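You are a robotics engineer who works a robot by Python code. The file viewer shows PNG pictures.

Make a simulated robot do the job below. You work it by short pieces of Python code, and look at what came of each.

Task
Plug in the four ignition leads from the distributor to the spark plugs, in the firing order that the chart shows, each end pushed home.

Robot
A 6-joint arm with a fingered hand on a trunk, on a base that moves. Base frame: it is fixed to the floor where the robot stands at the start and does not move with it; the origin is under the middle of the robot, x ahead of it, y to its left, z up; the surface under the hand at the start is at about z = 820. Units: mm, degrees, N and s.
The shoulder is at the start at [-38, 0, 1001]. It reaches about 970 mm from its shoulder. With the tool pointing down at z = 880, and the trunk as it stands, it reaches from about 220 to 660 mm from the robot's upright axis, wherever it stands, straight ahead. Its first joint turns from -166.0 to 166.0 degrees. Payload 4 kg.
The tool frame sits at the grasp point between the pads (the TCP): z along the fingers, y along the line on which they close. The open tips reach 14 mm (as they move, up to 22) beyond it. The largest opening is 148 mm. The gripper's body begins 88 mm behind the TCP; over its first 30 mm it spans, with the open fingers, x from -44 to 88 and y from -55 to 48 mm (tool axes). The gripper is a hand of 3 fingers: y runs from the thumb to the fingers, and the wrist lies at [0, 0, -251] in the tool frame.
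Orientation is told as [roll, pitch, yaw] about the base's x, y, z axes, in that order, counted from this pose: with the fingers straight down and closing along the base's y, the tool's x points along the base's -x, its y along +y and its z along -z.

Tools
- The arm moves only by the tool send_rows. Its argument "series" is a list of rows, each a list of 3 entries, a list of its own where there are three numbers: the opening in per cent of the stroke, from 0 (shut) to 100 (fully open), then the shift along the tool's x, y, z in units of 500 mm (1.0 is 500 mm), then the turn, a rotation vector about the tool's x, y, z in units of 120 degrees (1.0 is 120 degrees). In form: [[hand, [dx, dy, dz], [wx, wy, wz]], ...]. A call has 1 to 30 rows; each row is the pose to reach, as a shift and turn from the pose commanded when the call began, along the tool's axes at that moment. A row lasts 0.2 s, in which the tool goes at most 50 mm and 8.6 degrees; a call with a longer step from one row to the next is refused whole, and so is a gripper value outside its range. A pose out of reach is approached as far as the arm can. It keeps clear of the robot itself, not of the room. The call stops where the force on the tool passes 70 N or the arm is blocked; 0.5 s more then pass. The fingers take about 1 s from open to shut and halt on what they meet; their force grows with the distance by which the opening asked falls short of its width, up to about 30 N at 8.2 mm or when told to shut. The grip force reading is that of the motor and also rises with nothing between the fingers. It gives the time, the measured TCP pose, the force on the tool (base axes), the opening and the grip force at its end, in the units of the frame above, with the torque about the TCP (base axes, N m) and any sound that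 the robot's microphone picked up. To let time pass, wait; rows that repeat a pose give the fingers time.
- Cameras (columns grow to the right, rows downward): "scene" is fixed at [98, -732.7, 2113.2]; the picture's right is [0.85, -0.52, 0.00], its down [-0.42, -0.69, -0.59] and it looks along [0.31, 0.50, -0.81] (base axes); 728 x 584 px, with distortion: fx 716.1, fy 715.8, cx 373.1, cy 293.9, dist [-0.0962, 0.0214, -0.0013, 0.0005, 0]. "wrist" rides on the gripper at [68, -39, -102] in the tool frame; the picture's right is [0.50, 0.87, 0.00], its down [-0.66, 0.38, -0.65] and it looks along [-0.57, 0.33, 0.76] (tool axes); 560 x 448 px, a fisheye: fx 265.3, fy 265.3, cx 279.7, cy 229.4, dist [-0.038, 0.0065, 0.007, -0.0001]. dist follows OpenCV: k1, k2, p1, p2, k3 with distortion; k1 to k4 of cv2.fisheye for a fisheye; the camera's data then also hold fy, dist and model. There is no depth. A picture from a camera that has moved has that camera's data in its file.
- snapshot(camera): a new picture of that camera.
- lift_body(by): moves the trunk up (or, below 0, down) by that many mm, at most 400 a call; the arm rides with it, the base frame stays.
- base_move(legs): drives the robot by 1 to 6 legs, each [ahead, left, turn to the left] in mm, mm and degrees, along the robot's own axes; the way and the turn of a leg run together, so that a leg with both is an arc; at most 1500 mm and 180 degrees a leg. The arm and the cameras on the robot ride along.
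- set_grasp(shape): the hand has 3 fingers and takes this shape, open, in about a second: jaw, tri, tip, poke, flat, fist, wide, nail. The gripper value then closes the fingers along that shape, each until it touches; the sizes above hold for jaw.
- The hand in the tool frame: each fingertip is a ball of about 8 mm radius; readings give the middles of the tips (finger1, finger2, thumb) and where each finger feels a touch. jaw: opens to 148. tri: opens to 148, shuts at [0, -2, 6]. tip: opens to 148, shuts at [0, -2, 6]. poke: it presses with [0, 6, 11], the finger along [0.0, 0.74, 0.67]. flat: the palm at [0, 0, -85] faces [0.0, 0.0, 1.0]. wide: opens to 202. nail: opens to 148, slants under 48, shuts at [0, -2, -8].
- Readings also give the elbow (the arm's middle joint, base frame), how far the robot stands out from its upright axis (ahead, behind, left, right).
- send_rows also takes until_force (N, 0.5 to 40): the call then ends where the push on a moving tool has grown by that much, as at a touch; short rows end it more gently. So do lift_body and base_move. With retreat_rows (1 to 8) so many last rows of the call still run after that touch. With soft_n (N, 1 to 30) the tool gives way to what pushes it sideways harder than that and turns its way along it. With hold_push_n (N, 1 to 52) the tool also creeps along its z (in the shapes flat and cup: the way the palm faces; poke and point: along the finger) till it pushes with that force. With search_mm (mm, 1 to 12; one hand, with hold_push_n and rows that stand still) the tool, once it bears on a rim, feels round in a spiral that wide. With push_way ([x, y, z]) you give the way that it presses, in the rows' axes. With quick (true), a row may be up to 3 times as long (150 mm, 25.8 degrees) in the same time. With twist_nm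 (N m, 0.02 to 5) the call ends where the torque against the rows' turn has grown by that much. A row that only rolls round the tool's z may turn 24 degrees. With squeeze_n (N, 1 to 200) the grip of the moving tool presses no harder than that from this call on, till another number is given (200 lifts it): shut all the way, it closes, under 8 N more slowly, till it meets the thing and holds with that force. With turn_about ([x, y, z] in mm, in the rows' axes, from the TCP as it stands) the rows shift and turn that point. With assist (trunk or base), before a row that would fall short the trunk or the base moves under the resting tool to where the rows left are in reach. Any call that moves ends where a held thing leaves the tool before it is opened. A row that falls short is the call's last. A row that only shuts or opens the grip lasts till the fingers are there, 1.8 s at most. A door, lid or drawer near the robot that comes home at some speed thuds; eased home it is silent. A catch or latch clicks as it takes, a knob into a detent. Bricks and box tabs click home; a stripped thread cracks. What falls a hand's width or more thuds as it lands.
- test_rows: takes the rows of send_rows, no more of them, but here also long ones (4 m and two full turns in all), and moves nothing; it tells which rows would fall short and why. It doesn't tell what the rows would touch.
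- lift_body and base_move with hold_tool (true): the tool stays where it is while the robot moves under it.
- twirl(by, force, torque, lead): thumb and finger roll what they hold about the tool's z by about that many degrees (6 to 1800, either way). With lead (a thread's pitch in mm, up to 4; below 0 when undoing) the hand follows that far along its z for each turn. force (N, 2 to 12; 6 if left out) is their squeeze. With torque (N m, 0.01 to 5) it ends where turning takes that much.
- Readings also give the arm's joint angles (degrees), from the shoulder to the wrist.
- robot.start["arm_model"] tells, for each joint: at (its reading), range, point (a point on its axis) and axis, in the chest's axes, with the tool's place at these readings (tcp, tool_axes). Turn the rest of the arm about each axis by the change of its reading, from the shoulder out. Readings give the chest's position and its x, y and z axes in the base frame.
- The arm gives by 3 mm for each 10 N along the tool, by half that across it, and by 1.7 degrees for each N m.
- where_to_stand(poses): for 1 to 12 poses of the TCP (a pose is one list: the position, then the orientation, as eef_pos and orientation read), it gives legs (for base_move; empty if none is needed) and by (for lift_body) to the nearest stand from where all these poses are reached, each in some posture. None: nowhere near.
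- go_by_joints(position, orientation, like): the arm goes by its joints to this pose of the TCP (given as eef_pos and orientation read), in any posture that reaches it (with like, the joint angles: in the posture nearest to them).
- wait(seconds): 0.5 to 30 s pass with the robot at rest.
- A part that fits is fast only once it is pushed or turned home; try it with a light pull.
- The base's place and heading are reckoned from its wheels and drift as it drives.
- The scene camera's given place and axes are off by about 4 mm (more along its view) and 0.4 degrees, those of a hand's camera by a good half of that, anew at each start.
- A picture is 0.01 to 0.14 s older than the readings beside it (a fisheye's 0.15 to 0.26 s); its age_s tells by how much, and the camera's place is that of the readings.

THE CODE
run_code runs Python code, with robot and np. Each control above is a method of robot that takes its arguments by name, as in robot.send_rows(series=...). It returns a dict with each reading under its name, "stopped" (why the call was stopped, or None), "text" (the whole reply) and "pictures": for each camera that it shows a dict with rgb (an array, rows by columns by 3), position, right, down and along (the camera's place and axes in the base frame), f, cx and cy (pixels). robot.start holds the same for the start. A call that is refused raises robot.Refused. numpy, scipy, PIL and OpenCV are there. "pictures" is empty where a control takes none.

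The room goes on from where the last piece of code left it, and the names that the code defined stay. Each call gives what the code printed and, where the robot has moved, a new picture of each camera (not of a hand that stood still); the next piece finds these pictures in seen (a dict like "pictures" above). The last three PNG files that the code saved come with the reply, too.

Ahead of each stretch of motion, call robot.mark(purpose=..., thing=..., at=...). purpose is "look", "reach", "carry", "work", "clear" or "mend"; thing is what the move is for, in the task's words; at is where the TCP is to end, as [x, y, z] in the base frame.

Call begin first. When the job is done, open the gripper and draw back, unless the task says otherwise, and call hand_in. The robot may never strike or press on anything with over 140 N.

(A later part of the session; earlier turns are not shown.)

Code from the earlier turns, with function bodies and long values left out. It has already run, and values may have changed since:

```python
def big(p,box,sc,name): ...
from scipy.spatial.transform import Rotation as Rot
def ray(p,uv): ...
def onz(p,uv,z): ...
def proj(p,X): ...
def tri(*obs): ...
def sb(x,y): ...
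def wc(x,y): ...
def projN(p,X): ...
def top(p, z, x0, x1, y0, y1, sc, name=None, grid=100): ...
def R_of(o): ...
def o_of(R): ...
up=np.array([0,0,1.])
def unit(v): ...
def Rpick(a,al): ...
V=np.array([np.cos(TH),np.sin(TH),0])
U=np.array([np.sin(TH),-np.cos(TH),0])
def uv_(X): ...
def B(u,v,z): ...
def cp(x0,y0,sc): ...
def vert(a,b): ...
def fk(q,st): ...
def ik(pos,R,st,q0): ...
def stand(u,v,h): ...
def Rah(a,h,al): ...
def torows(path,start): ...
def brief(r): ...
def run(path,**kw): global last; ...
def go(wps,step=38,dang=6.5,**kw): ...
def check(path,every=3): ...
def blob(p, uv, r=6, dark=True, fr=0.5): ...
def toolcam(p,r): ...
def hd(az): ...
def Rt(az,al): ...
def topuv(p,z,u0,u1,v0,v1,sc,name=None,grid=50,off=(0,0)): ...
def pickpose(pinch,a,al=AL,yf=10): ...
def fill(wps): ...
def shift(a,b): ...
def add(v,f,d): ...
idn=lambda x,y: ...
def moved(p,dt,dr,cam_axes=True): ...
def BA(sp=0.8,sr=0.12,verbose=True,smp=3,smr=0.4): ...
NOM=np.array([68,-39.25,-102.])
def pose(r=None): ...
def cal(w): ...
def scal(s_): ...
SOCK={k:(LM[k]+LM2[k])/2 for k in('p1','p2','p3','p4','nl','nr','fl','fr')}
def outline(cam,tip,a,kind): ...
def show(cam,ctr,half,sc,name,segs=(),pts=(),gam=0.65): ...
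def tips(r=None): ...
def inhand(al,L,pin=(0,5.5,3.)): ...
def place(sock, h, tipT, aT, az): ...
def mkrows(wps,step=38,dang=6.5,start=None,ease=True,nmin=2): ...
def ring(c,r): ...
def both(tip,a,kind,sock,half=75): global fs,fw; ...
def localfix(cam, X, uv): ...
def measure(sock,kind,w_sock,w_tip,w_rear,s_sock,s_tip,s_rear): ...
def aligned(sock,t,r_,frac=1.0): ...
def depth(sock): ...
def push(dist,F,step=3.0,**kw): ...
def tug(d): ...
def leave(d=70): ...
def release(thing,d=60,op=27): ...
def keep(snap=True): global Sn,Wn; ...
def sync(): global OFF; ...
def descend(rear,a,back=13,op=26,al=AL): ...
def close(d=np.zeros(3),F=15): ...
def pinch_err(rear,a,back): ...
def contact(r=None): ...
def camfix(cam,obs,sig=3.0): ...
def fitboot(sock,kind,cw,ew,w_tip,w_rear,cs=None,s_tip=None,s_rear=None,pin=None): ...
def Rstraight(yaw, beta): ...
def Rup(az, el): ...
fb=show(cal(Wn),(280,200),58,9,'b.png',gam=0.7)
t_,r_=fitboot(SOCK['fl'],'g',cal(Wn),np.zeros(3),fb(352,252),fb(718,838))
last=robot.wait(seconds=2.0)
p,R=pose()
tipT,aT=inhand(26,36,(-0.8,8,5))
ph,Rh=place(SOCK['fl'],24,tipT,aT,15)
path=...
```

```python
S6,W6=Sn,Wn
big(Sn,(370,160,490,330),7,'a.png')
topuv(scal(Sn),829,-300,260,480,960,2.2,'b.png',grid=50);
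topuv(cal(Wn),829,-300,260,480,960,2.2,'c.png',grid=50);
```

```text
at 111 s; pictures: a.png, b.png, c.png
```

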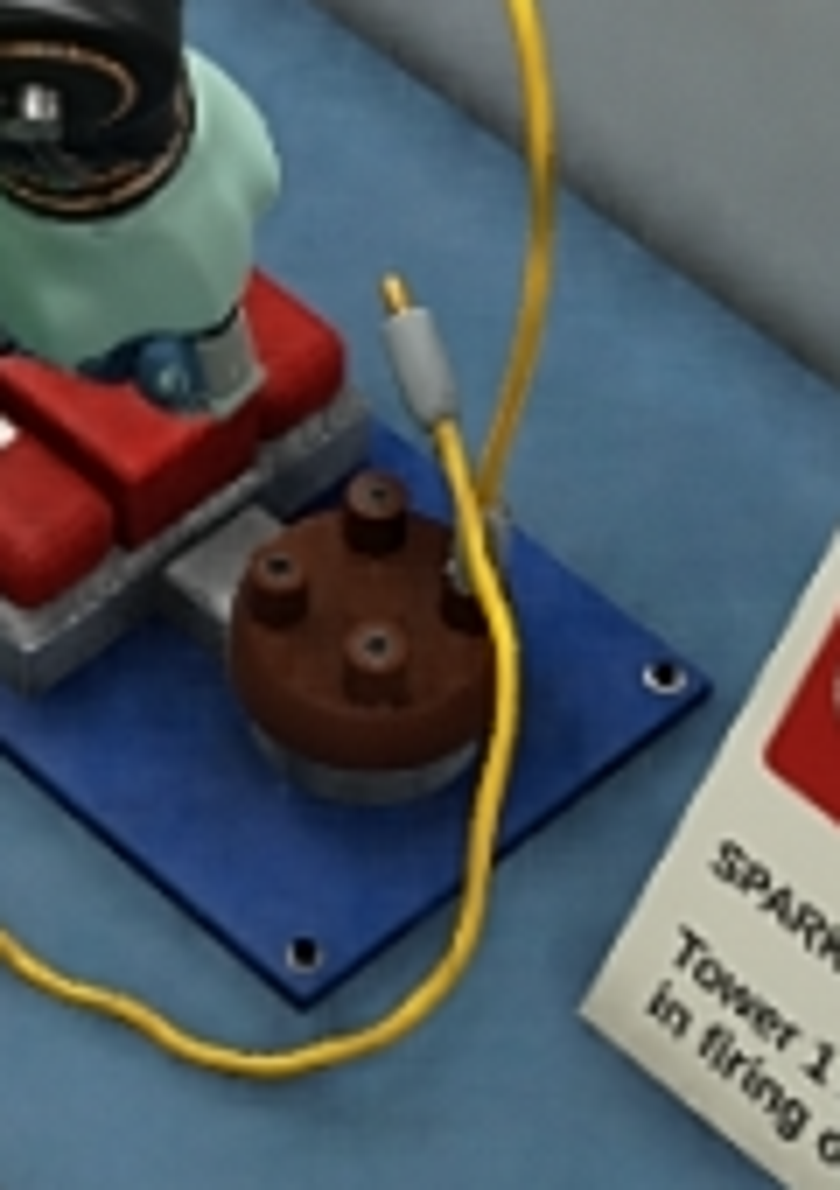

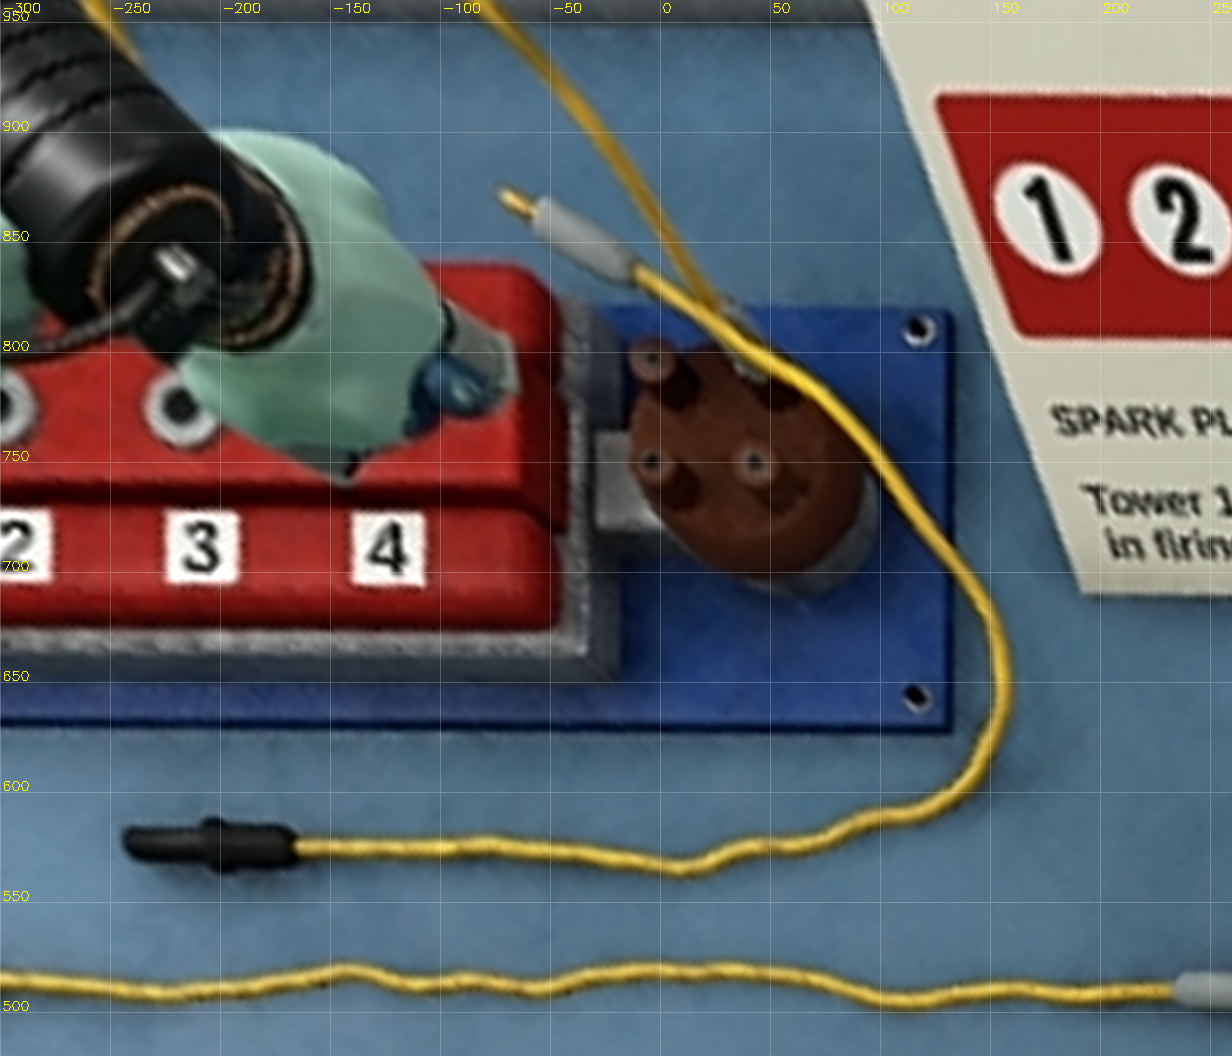

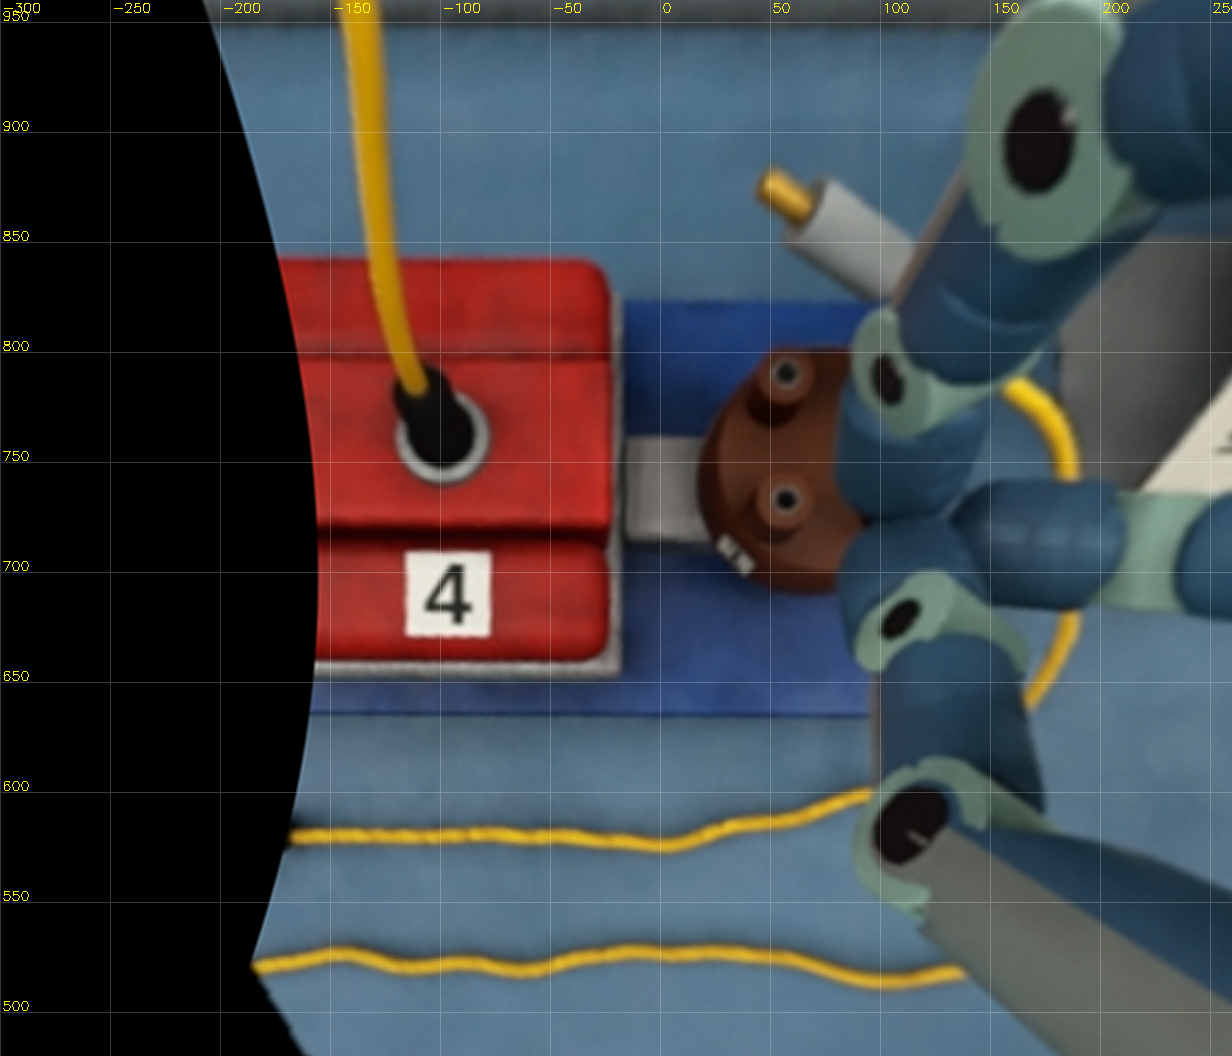

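```python
fb=show(cal(Wn),(345,185),55,9,'b.png',gam=0.7)
sa=cp(370,160,7)
cw,ew=camfix(cal(Wn),[(SOCK['fl'],blob(Wn,(322,153),3)),(SOCK['nl'],blob(Wn,(283,156),3))],sig=2)
for n,a_,b_ in [('tip',(393,280),(380,146)),('face',(408,322),(369,160)),('rear',(441,420),(349,186))]:
    X,e=tri((scal(Sn),sa(*a_)),(cw,b_));print(n,uv_(X),e)
# the cable of this lead and the first lead's arch
def near(camA,uv,camB,poly):
    best=None
    for i in range(len(poly)-1):
        for t in np.linspace(0,1,25):
            q=np.array(poly[i])*(1-t)+np.array(poly[i+1])*t;X,e=tri((camA,uv),(camB,q))
            if best is None or e[0]<best[1]: best=(uv_(X),e[0])
    return best
poly=[sa(*q) for q in [(441,420),(480,540),(510,650),(495,790),(470,930),(420,1015),(330,1058),(240,1062),(120,1010)]]
for q in [(314,228),(303,237),(250,247),(220,243)]: print(near(cw,q,scal(Sn),poly))
s5=cp(240,110,5)
polyB=[s5(*q) for q in [(700,430),(712,360),(770,230),(822,130),(895,93),(965,125),(1020,220),(1040,380),(1030,490),(998,612)]]
for q in [(320,33),(400,34),(470,46),(512,58),(445,330),(500,348),(555,336)]: print('arch',near(cw,q,scal(Sn),polyB))
```

```text
cam shift [ 0.5 -1.7 -1. ] res px [-0.1  0.1  0.  -0.1]
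tip [ 17.3 773.6 967.9] [0.2, 0.2]
face [ 31.  766.  963.9] [0.6, 0.6]
rear [ 59.2 753.5 951.3] [0.0, 0.0]
(array([110.5, 727.2, 930.3]), 0.0)
(array([125.3, 718.6, 920.6]), 0.1)
(array([162.3, 668. , 862.6]), 0.2)
(array([160.2, 630.9, 840.9]), 0.2)
arch (array([-82.2, 728.4, 944. ]), 0.1)
arch (array([ -71.9,  743.7, 1022. ]), 0.3)
arch (array([ -67.6,  762.3, 1062.4]), 0.0)
arch (array([ -65.6,  775.3, 1083.9]), 0.1)
arch (array([  96.8,  743.5, 1102. ]), 0.3)
arch (array([  11.1,  670.8, 1145.5]), 0.3)
arch (array([   7.5,  683. , 1154.5]), 0.1)
at 111 s; pictures: b.png
```

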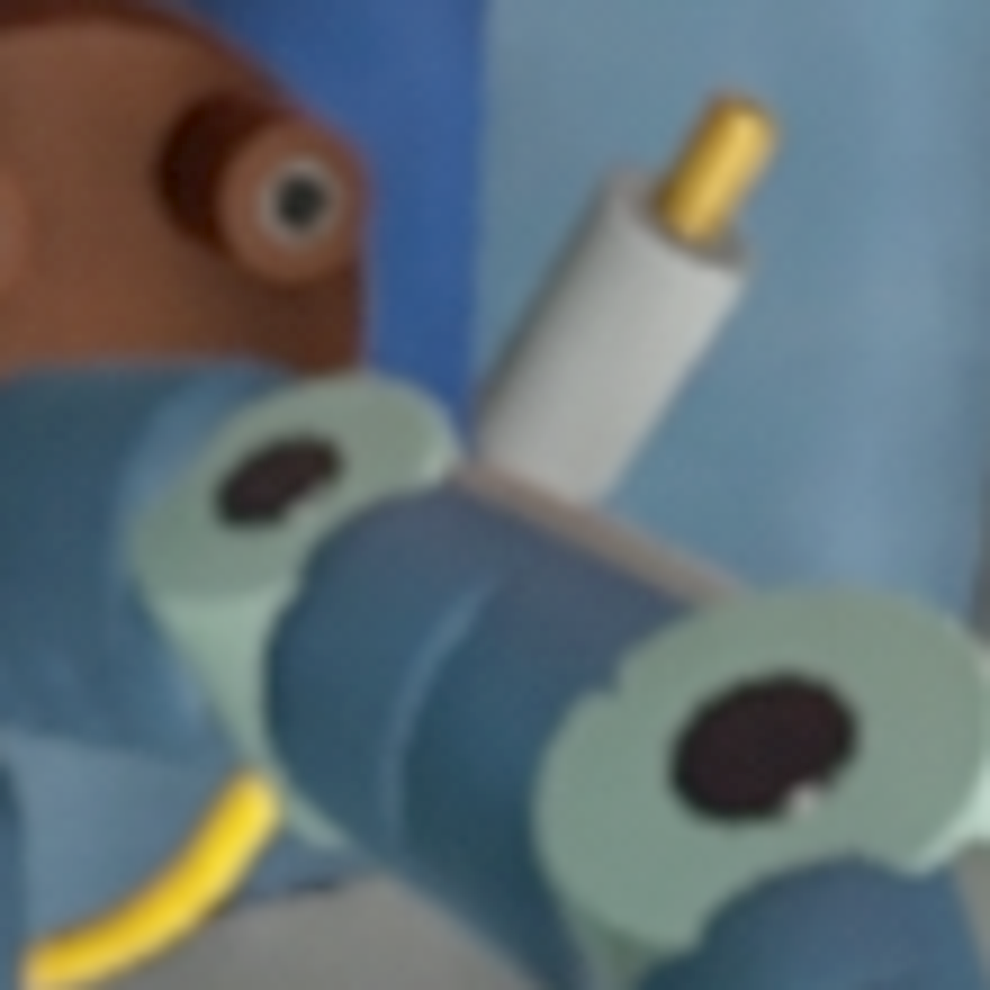

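```python
tD,rD=B(17.3,773.6,967.9),B(59.2,753.5,951.3);aD=unit(tD-rD);cD=tD-30*aD
def Rcross(a,el):
    f=unit(np.cross(up,a));f=f if f@V>0 else -f
    w=np.cross(a,f);w=w if w[2]>0 else -w
    z=f*np.cos(np.radians(el))-w*np.sin(np.radians(el));return np.stack([a,np.cross(z,a),z],1)
for el in (30,45):
    RD=Rcross(aD,el);pD=cD-RD@np.array([0,-7.5,1]);print(el,uv_(pD),ik(pD,RD,last,last['joint angles']))
    for n,q in dict(k1=(54,31,-42),k2=(-54,31,-42),kt=(0,-63,-42),t2=(-28,16,6),cam=NOM,body=(0,48,-105),wrist=(0,0,-251)).items(): print('  ',n,uv_(pD+RD@np.array(q)))
```

```text
30 [ 46.1 763.  964.4] (array([  27.9,   16.2,    0. ,  113.1,  146.5,   25.5, -128.1]), 0.0)
   k1 [   5.8  759.2 1027.6]
   k2 [ 97.5 715.2 991.3]
   kt [  6.6 706.6 932.8]
   t2 [ 78.9 761.9 965.2]
   cam [ -53.1  690.8 1003.3]
   body [  45.7  688.9 1053. ]
   wrist [  -9.8  548.7 1082.6]
45 [ 46.6 764.7 963.5] (array([ 30.4,  17. ,   0. , 102.1,  80.1,  21.1, -63.9]), 0.0)
   k1 [  13.   772.1 1030.2]
   k2 [104.7 728.1 993.9]
   kt [ 10.  699.9 949.5]
   t2 [ 79.2 766.2 960.7]
   cam [ -40.9  695.8 1028.1]
   body [  62.   712.6 1065.4]
   wrist [  23.6  578.8 1130.6]
at 111 s; pictures: none, as the robot has not moved
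```

```python
RD=Rcross(aD,44);pD=cD+aD*2.5-RD@np.array([0,-6.5,1])
robot.mark(purpose="mend",thing="grey end that slipped out, above the distributor",at=pD.tolist())
path=mkrows([(pD-RD[:,2]*42,RD,28)],step=25,dang=7);check(path,2)
run(path);keep();sync()
fb=show(cal(Wn),cD,70,7,'b.png',outline(cal(Wn),tD,aD,'g'),tips(),gam=0.7)
fs=show(scal(Sn),cD,40,12,'a.png',outline(scal(Sn),tD,aD,'g'),tips(),gam=0.7)
```

```text
0 [  26.5  661.7 1036.3] [ 37.   11.5   0.   87.4  30.2  62.4 -16.8] 0.0 wrist [  64.5  569.4 1266.6]
2 [  32.2  692.8 1016.7] [ 35.3   9.4   0.   97.3  40.3  43.  -26. ] 0.0 wrist [  42.6  554.2 1225.8]
4 [ 37.9 723.9 997.2] [ 32.8   9.9   0.  105.5  65.4  25.7 -50.1] 0.0 wrist [  20.9  546.1 1173.6]
6 [ 39.7 733.6 991.2] [ 31.8  10.8   0.  107.6  80.6  22.1 -64.9] 0.0 wrist [  14.5  545.4 1155.4]
t 113.7 stop: None | uvz [ 39.3 733.7 990.8] ori [46.1, 19.8, -104.5] F [0.9, 0.5, 0.4] T [-0.02, 0.01, -0.05] w 41.0 gf 0.1 
  tips [[25.4, 15.0, 5.6], [-24.9, 14.0, 6.4], [-0.6, -28.3, 6.8]] q [31.8, 10.8, 0.0, 107.8, 81.4, 22.0, -65.5]
   joints allow a turn about the tool's z of: [240.0, -110.0]
cam in tool [  66.9  -38.9 -101.6] # 22
at 114 s; pictures: scene, wrist, b.png, a.png
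```

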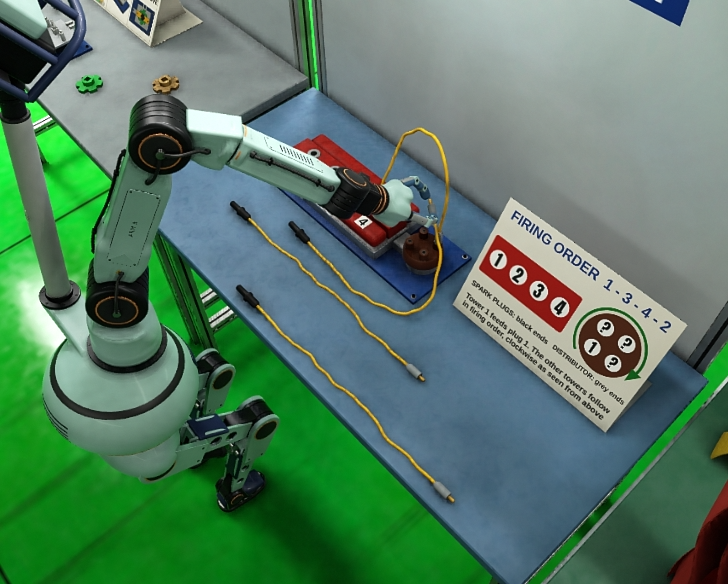

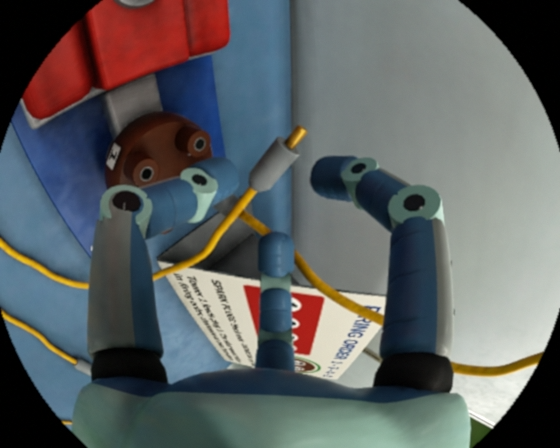

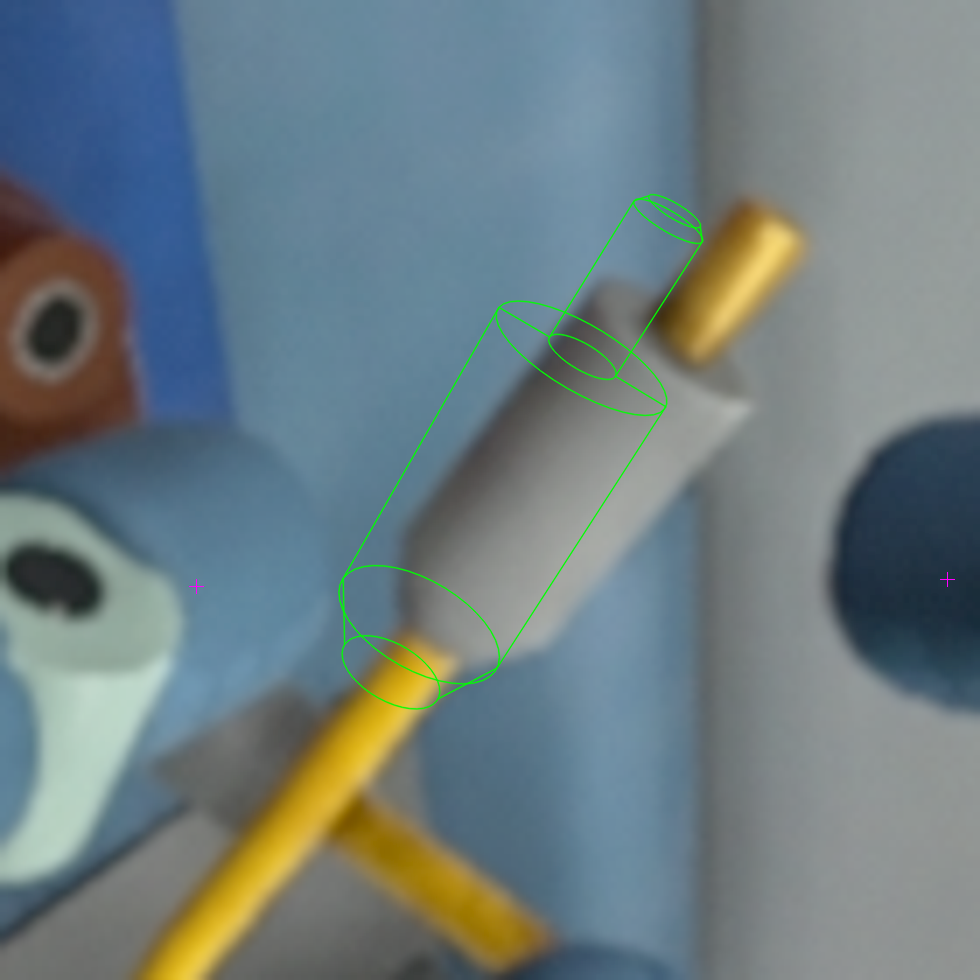

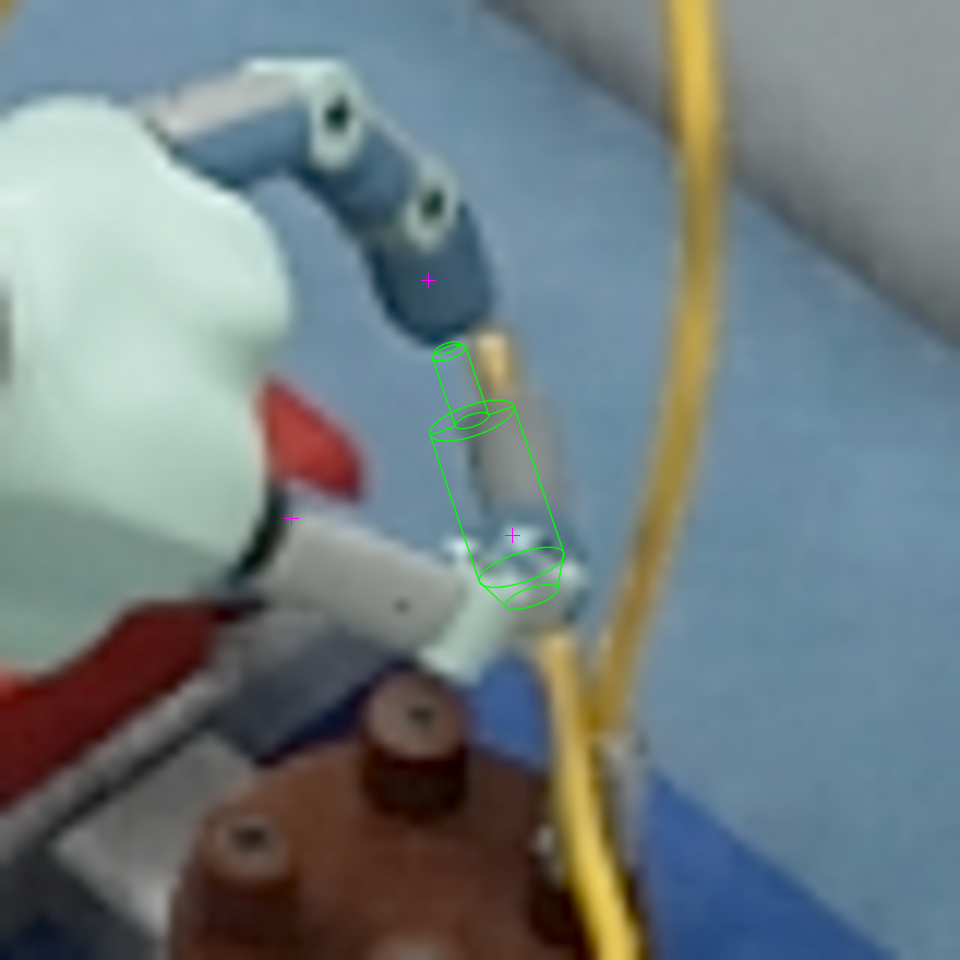

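```python
cw,ew=camfix(cal(Wn),[(SOCK['fl'],blob(Wn,(199,144),4)),(SOCK['nl'],blob(Wn,(147,173),4))],sig=2)
tD,e1=tri((cw,fb(778,224)),(scal(Sn),fs(490,338)));rD,e2=tri((cw,fb(430,652)),(scal(Sn),fs(545,590)))
print(uv_(tD),e1,uv_(rD),e2,np.linalg.norm(tD-rD))
aD=unit(tD-rD);cD=tD-29*aD-ew
RD=Rcross(aD,44);pD=cD-RD@np.array([0,-6.5,1.5]);print(uv_(pD),uv_(pose()[0]))
```

```text
cam shift [-1.6 -3.7 -0.3] res px [-0.1 -0.5 -0.   0.5]
[ 21.  781.4 968.6] [0.7, 0.7] [ 60.9 755.7 949.7] [0.7, 0.7] 51.16547468122215
[ 48.8 772.2 963.5] [ 40.5 733.7 990.4]
at 114 s; pictures: none, as the robot has not moved
```

```python
pD=pD+ew*0.4
run(mkrows([(pD-RD[:,2]*20,RD,28),(pD,RD,28)],step=12,ease=False)+[(pD,RD,19),(pD,RD,0),(pD,RD,0)],squeeze_n=8)
keep();sync()
print([ (c-np.array(t)).round(1).tolist() for c,t in zip(contact(),last['fingertips'])])
show(cal(Wn),(270,205),70,7,'b.png',gam=0.7);big(Sn,(380,170,480,290),8,'a.png')
```

```text
t 116.6 stop: None | uvz [ 48.5 769.7 964.4] ori [46.0, 21.6, -111.9] F [-2.2, -0.7, 2.6] T [-0.05, -0.03, -0.06] w 22.6 gf 0.1 
  tips [[18.1, 12.1, 6.2], [-12.5, 7.6, 6.8], [-0.1, -22.0, 6.1]] q [27.7, 16.5, 0.0, 103.5, 89.5, 13.9, -65.7]
   mean force: [-1.84, -0.47, 2.49]
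   touch: [-, [-12.6, 1.3, 7.1], [-0.8, -15.0, 6.0]]
   joints allow a turn about the tool's z of: [240.0, -110.0]
cam in tool [  70.1  -40.8 -101.8] # 23
[[-30.7, -10.8, 0.9], [11.7, -22.6, -0.8]]
at 117 s; pictures: scene, wrist, b.png, a.png
```

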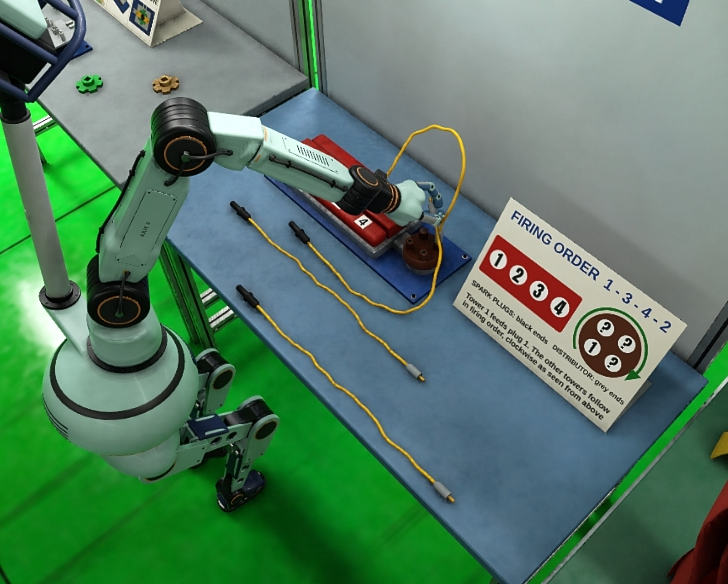

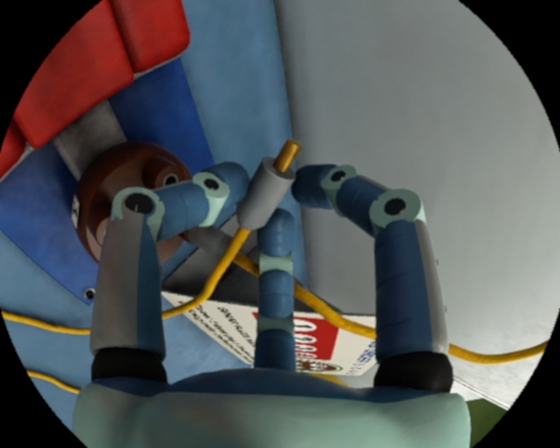

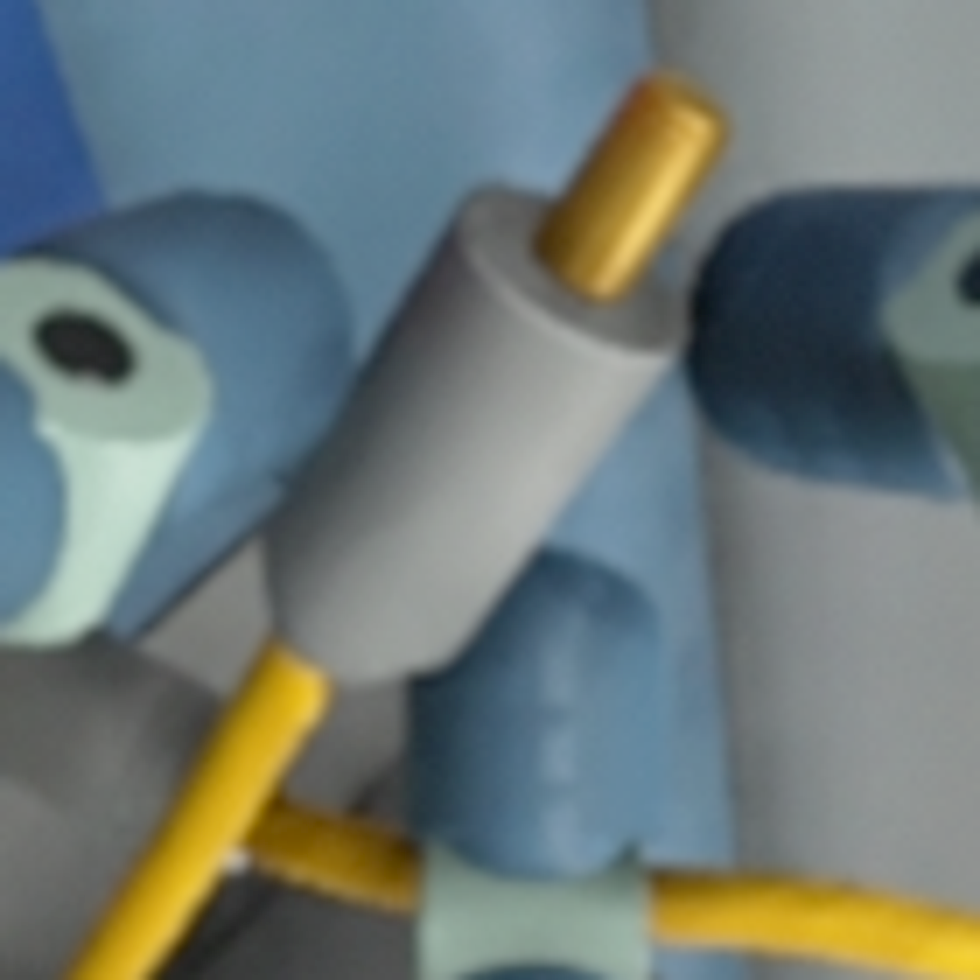

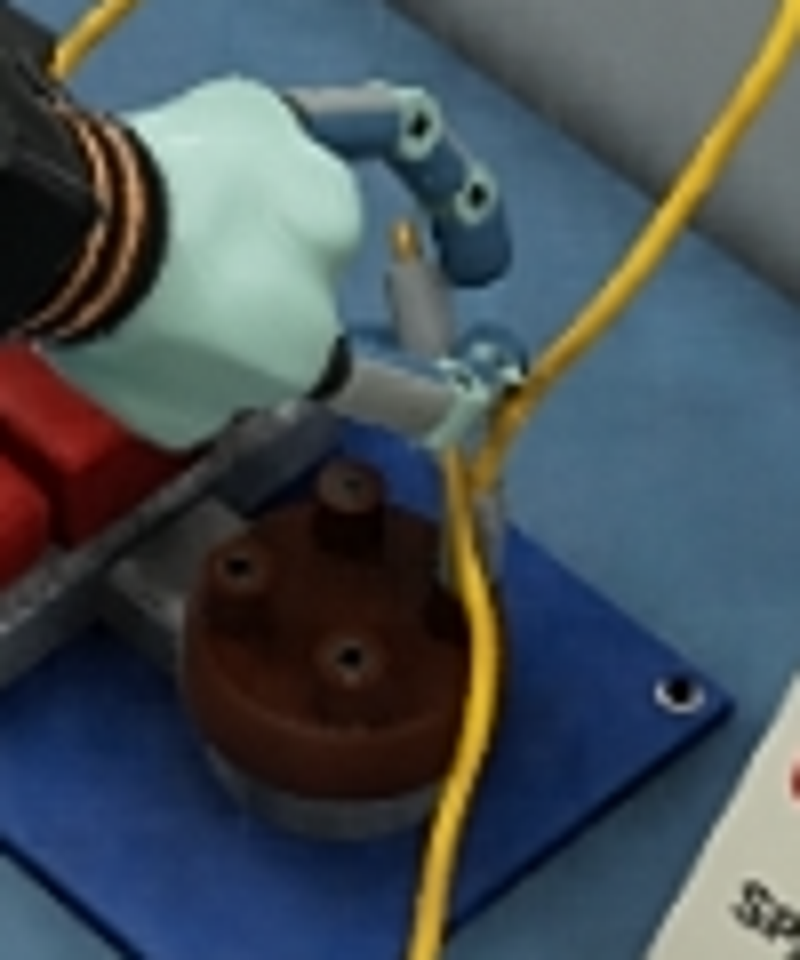

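```python
p,R=pose()
run([(p,R,0),(p,R,0),(p,R,0)],squeeze_n=10)
keep();sync()
show(cal(Wn),(270,205),70,7,'b.png',gam=0.7);
```

```text
t 121.2 stop: None | uvz [ 45.3 772.7 962.2] ori [46.0, 21.6, -111.7] F [-0.7, 0.5, -0.5] T [0.02, 0.0, 0.03] w 18.4 gf 10.2 
  tips [[9.9, 7.5, 2.8], [-3.4, 3.7, 2.1], [-0.5, -19.8, 6.2]] q [27.7, 16.6, 0.0, 103.4, 89.4, 14.2, -65.6]
   mean force: [0.16, 0.28, -0.12]
   touch: [[4.9, 2.4, 3.0], [0.1, 2.9, 2.3], [-0.1, -15.8, 5.4]]
   joints allow a turn about the tool's z of: [240.0, -110.0]
cam in tool [  67.1  -38.5 -104.4] # 24
at 122 s; pictures: scene, wrist, b.png
```

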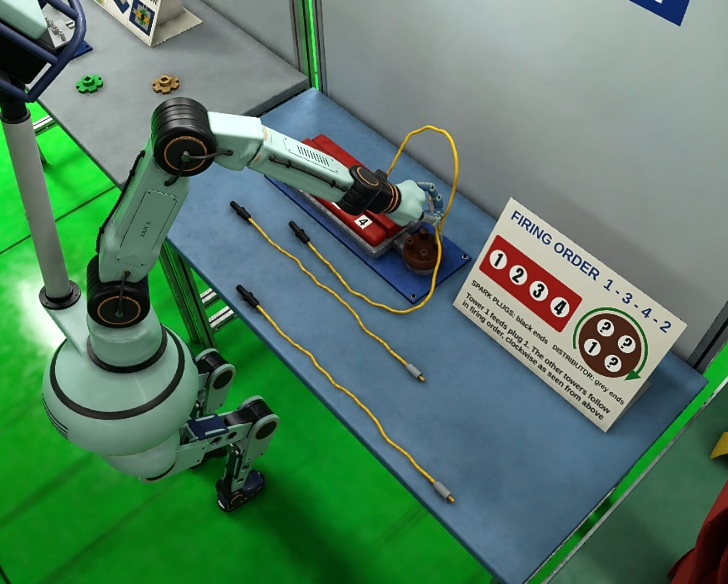

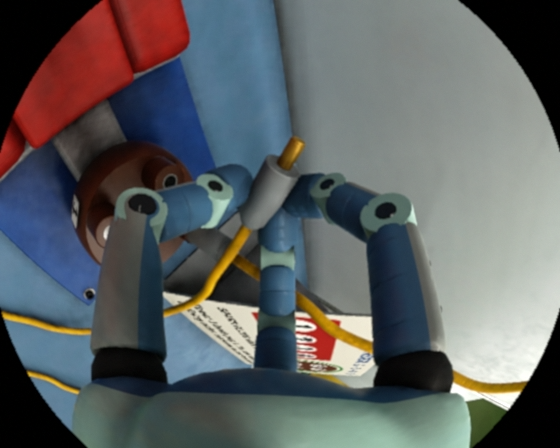

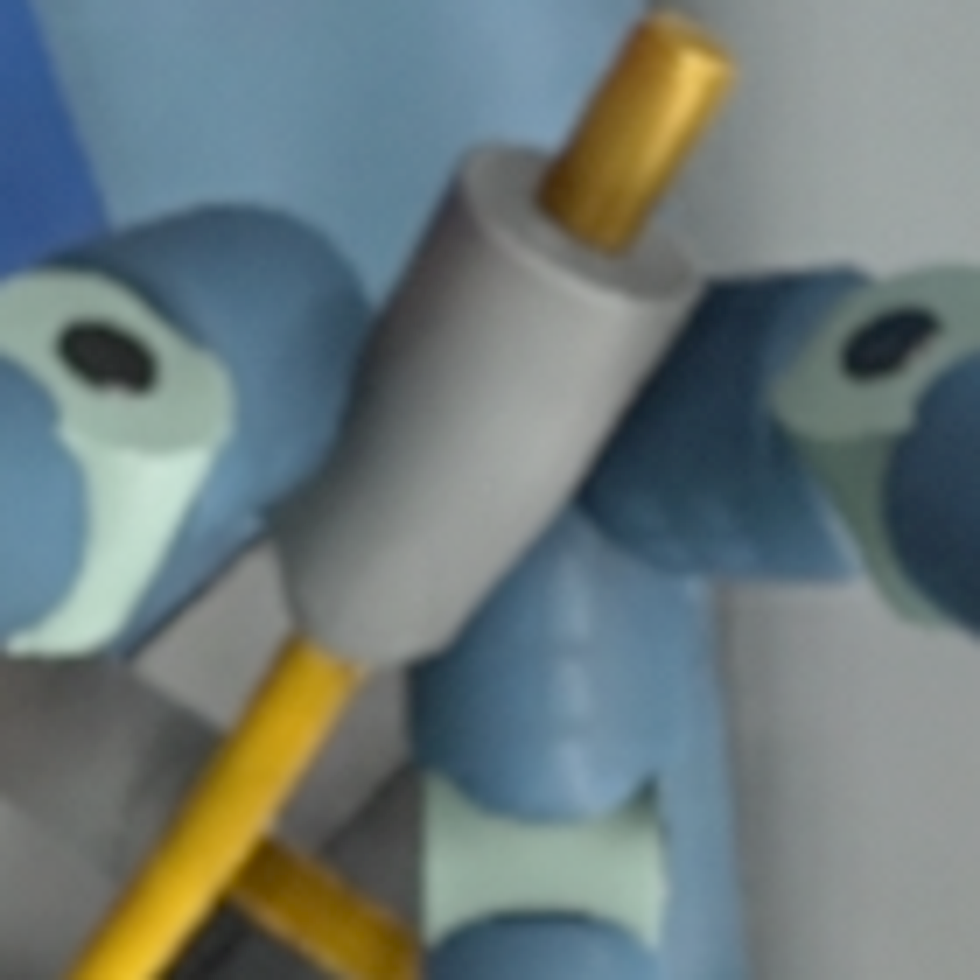

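```python
p,R=pose()
def lean(R,b): return Rot.from_rotvec(U*np.radians(b)).as_matrix()@R
Rm=lean(Rt(90,0),16);Re=lean(Rt(180,0),13);print(uv_(Re[:,0]),uv_(Re[:,2]))
pe=B(352,572,836)
path=mkrows(fill([(p-R[:,2]*30+up*8-R[:,0]*6,R,0),(B(105,680,985),None,0),(B(190,625,945),Rm,0),(B(300,585,890),None,0),(pe+up*14,Re,0),(pe,Re,0)]),step=36,dang=7.5);check(path,3)
```

```text
[1. 0. 0.] [ 0.   0.2 -1. ]
0 [ 45.  757.7 980. ] [ 28.6  13.7   0.  105.1  84.2  15.  -60.8] 0.0 wrist [   1.5  571.1 1142.1]
3 [ 80.8 699.2 987.1] [ 34.5  10.6   0.  103.4  43.7  23.7 -10. ] 0.0 wrist [  35.9  546.3 1181. ]
6 [138.4 655.  973.5] [41.9 16.3  0.  92.8 28.6 41.  16.7] 0.0 wrist [ 109.1  546.4 1197.9]
9 [193.5 623.5 943.3] [47.8 27.1  0.  78.5 23.6 57.6 34. ] 0.0 wrist [ 193.3  554.5 1184.6]
12 [236.8 605.8 923.2] [51.4 31.8  0.  74.5 23.9 58.4 52.1] 0.0 wrist [ 234.7  539.6 1165.3]
15 [275.1 592.3 904.4] [54.1 36.9  0.  69.  23.6 60.  71.7] 0.0 wrist [ 272.4  529.5 1147.3]
18 [315.2 581.  882.7] [56.5 43.5  0.  60.9 23.1 62.8 91.9] 0.0 wrist [ 313.1  521.5 1126.6]
21 [351.7 572.1 853.7] [ 58.4  51.3   0.   51.1  22.6  66.  112.8] 0.0 wrist [ 351.6  515.4 1098.2]
23 [352. 572. 836.] [ 58.2  52.3   0.   52.   22.8  64.2 113.8] 0.0 wrist [ 352.   515.5 1080.6]
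at 122 s; pictures: none, as the robot has not moved
```

```python
robot.mark(purpose="mend",thing="grey end that slipped out, to the free bench",at=pe.tolist())
run(path);keep();sync()
topuv(scal(Sn),829,-260,450,420,820,1.8,'b.png',grid=50);
```

```text
t 127.3 stop: None | uvz [351.5 568.7 833.7] ori [-12.9, 0.0, 100.9] F [-0.4, 0.1, -1.2] T [0.0, -0.01, -0.01] w 18.8 gf 10.3 
  tips [[9.9, 7.5, 2.8], [-3.4, 3.7, 2.1], [-0.8, -19.8, 5.8]] q [58.2, 51.9, 0.0, 53.0, 22.9, 63.6, 113.6]
   touch: [-, [-0.2, 2.9, 2.7], [-0.4, -15.2, 5.0]]
   joints allow a turn about the tool's z of: [50.0, -280.0]
cam in tool [  68.3  -40.3 -102.6] # 25
at 127 s; pictures: scene, wrist, b.png
```

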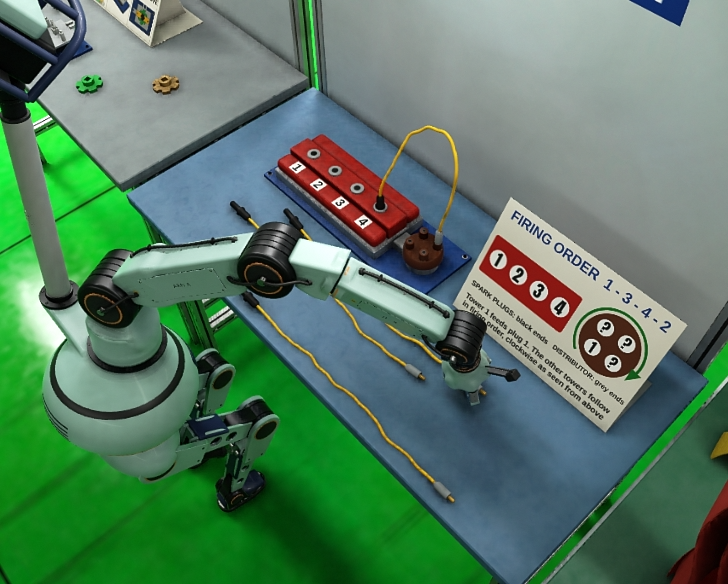

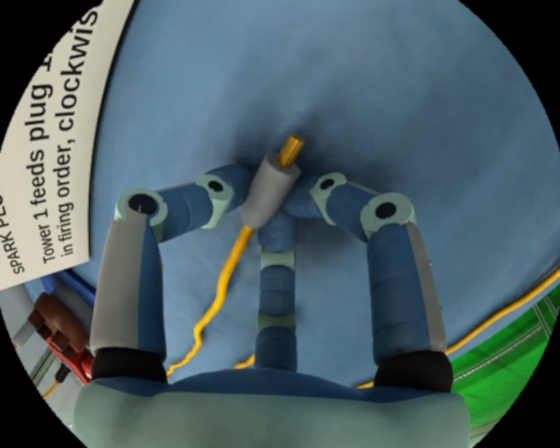

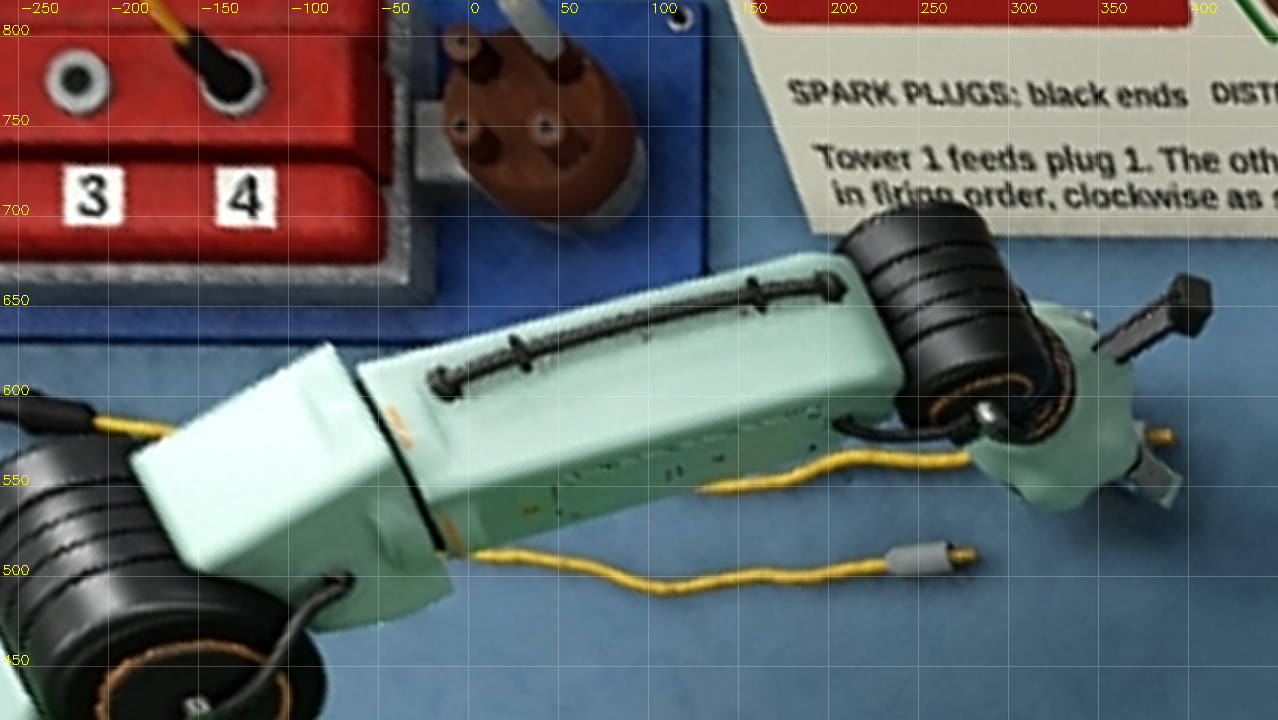

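```python
p,R=pose()
robot.mark(purpose="clear",thing="grey end laid on the bench",at=(p+up*50).tolist())
run([(p+up*2,R,19),(p+up*5,R,26),(p+up*18,R,27),(p+up*45,R,27)],squeeze_n=15)
aK=unit(B(-.99,.14,0));rK=B(-210,585,831)
pK,RK=pickpose(rK+aK*12,aK,yf=13)
robot.mark(purpose="reach",thing="black end of the lead for plug 3",at=pK.tolist())
path=mkrows(fill([(B(230,560,960),lean(Rt(110,0),8),27),(B(0,560,985),Rah(-up,-hd(0),2),27),(pK+up*50-aK*10,RK,27)]),step=42,dang=7.8);check(path,4)
```

```text
t 128.5 stop: None | uvz [351.6 571.1 881.6] ori [-12.9, 0.1, 101.0] F [0.0, 0.6, -0.2] T [0.0, 0.0, -0.02] w 41.4 gf 0.1 
  tips [[23.5, 12.9, 5.1], [-22.7, 14.0, 4.4], [-0.4, -28.3, 5.9]] q [58.8, 49.9, 0.0, 49.3, 22.0, 69.0, 115.4]
   joints allow a turn about the tool's z of: [50.0, -280.0]
0 [345.5 570.3 887.2] [ 58.7  48.6   0.   50.7  21.8  69.2 111.7] 0.0 wrist [ 345.7  515.3 1132.1]
4 [294.5 564.5 929.3] [56.7 38.5  0.  61.9 19.9 69.1 83.4] 0.0 wrist [ 297.7  518.7 1176.1]
8 [239.8 560.5 957.5] [53.6 29.3  0.  72.4 17.2 67.4 56.5] 0.0 wrist [ 240.7  524.1 1205.9]
12 [179.9 557.9 969.3] [49.8 21.8  0.  81.9 15.9 66.  29.6] 0.0 wrist [ 184.6  528.2 1218.5]
16 [114.9 556.4 978.2] [44.5 14.9  0.  90.2 13.8 64.9  4.7] 0.0 wrist [ 121.8  534.8 1228.1]
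20 [ 49.1 557.1 983.6] [ 37.4   8.7   0.   97.1  10.6  63.7 -17.7] 0.0 wrist [  53.6  543.5 1234.2]
24 [-13.6 561.2 984.5] [ 30.    6.5   0.   99.    8.7  66.9 -27.8] 0.0 wrist [  -0.2  563.7 1235.2]
28 [-73.8 566.7 972.4] [28.3 13.3  0.  93.7 18.4 80.4 -4.2] 0.0 wrist [   8.4  601.3 1207. ]
32 [-132.9  573.2  946.6] [28.4 18.3  0.  96.9 33.1 83.8 15. ] 0.0 wrist [  17.7  604.4 1145. ]
36 [-190.8  581.5  911.3] [ 28.2  21.8   0.  107.3  51.4  79.8  28.1] 0.0 wrist [   9.   574.7 1063.1]
39 [-213.8  585.5  895.2] [ 27.6  23.3   0.  112.6  60.2  77.2  31.2] 0.0 wrist [  -3.   555.7 1028.2]
at 128 s; pictures: scene, wrist
```

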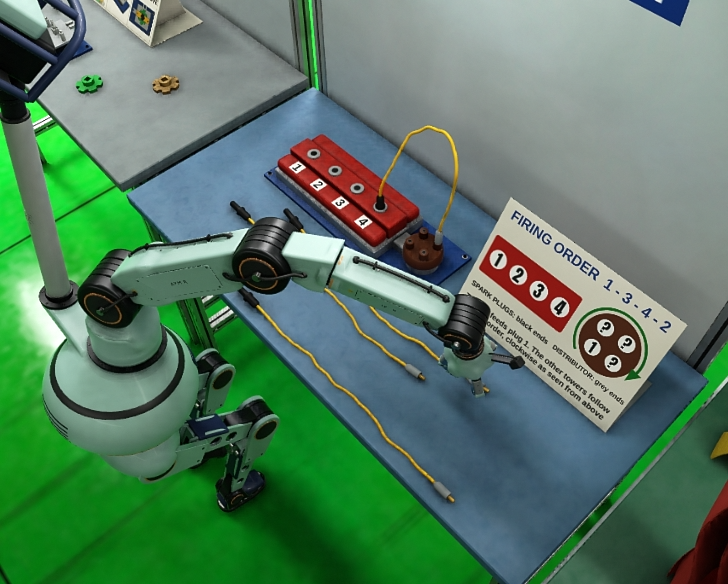

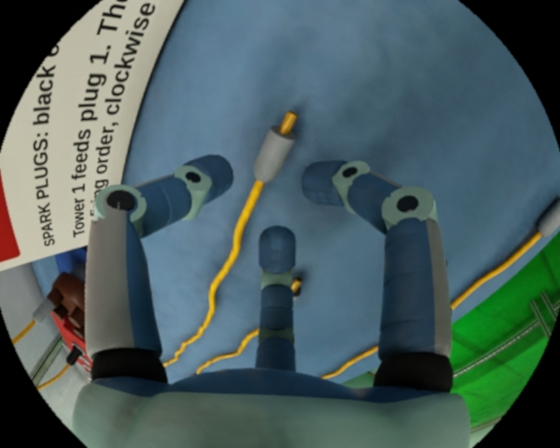

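```python
path=mkrows(fill([(B(200,560,945),None,27),(B(-60,570,950),None,27),(pK+up*50-aK*10,RK,27)]),step=42,dang=7.5);check(path,4)
run(path);keep();sync()
topuv(cal(Wn),831,-310,-160,535,645,7,'a.png',grid=10);
```

```text
0 [334.2 569.1 892. ] [ 59.   46.6   0.   54.1  24.1  68.8 111.6] 0.0 wrist [ 340.9  508.  1135.3]
4 [189.9 559.9 945.4] [58.4 28.9  0.  80.5 38.  72.2 85. ] 0.0 wrist [ 259.   472.1 1170.1]
8 [ 33.4 563.9 949.4] [51.6 19.6  0.  99.5 47.5 76.  63.1] 0.0 wrist [ 166.   476.3 1143.7]
12 [-119.   575.1  939.3] [ 38.8  17.2   0.  110.3  54.9  78.6  45.1] 0.0 wrist [  66.9  514.9 1096.8]
16 [-213.8  585.5  895.2] [ 27.6  23.3   0.  112.6  60.2  77.2  31.2] 0.0 wrist [  -3.   555.7 1028.2]
t 132.3 stop: None | uvz [-214.6  587.6  898.6] ori [-58.1, -0.3, -177.3] F [-0.2, 0.3, 0.2] T [0.02, 0.01, 0.02] w 40.3 gf 0.0 
  tips [[24.4, 13.6, 6.2], [-24.2, 14.0, 6.1], [0.4, -27.9, 6.1]] q [27.4, 23.3, 0.0, 112.3, 60.4, 77.3, 31.8]
   joints allow a turn about the tool's z of: [140.0, -200.0]
cam in tool [  67.5  -37.  -101.5] # 26
at 132 s; pictures: scene, wrist, a.png
```

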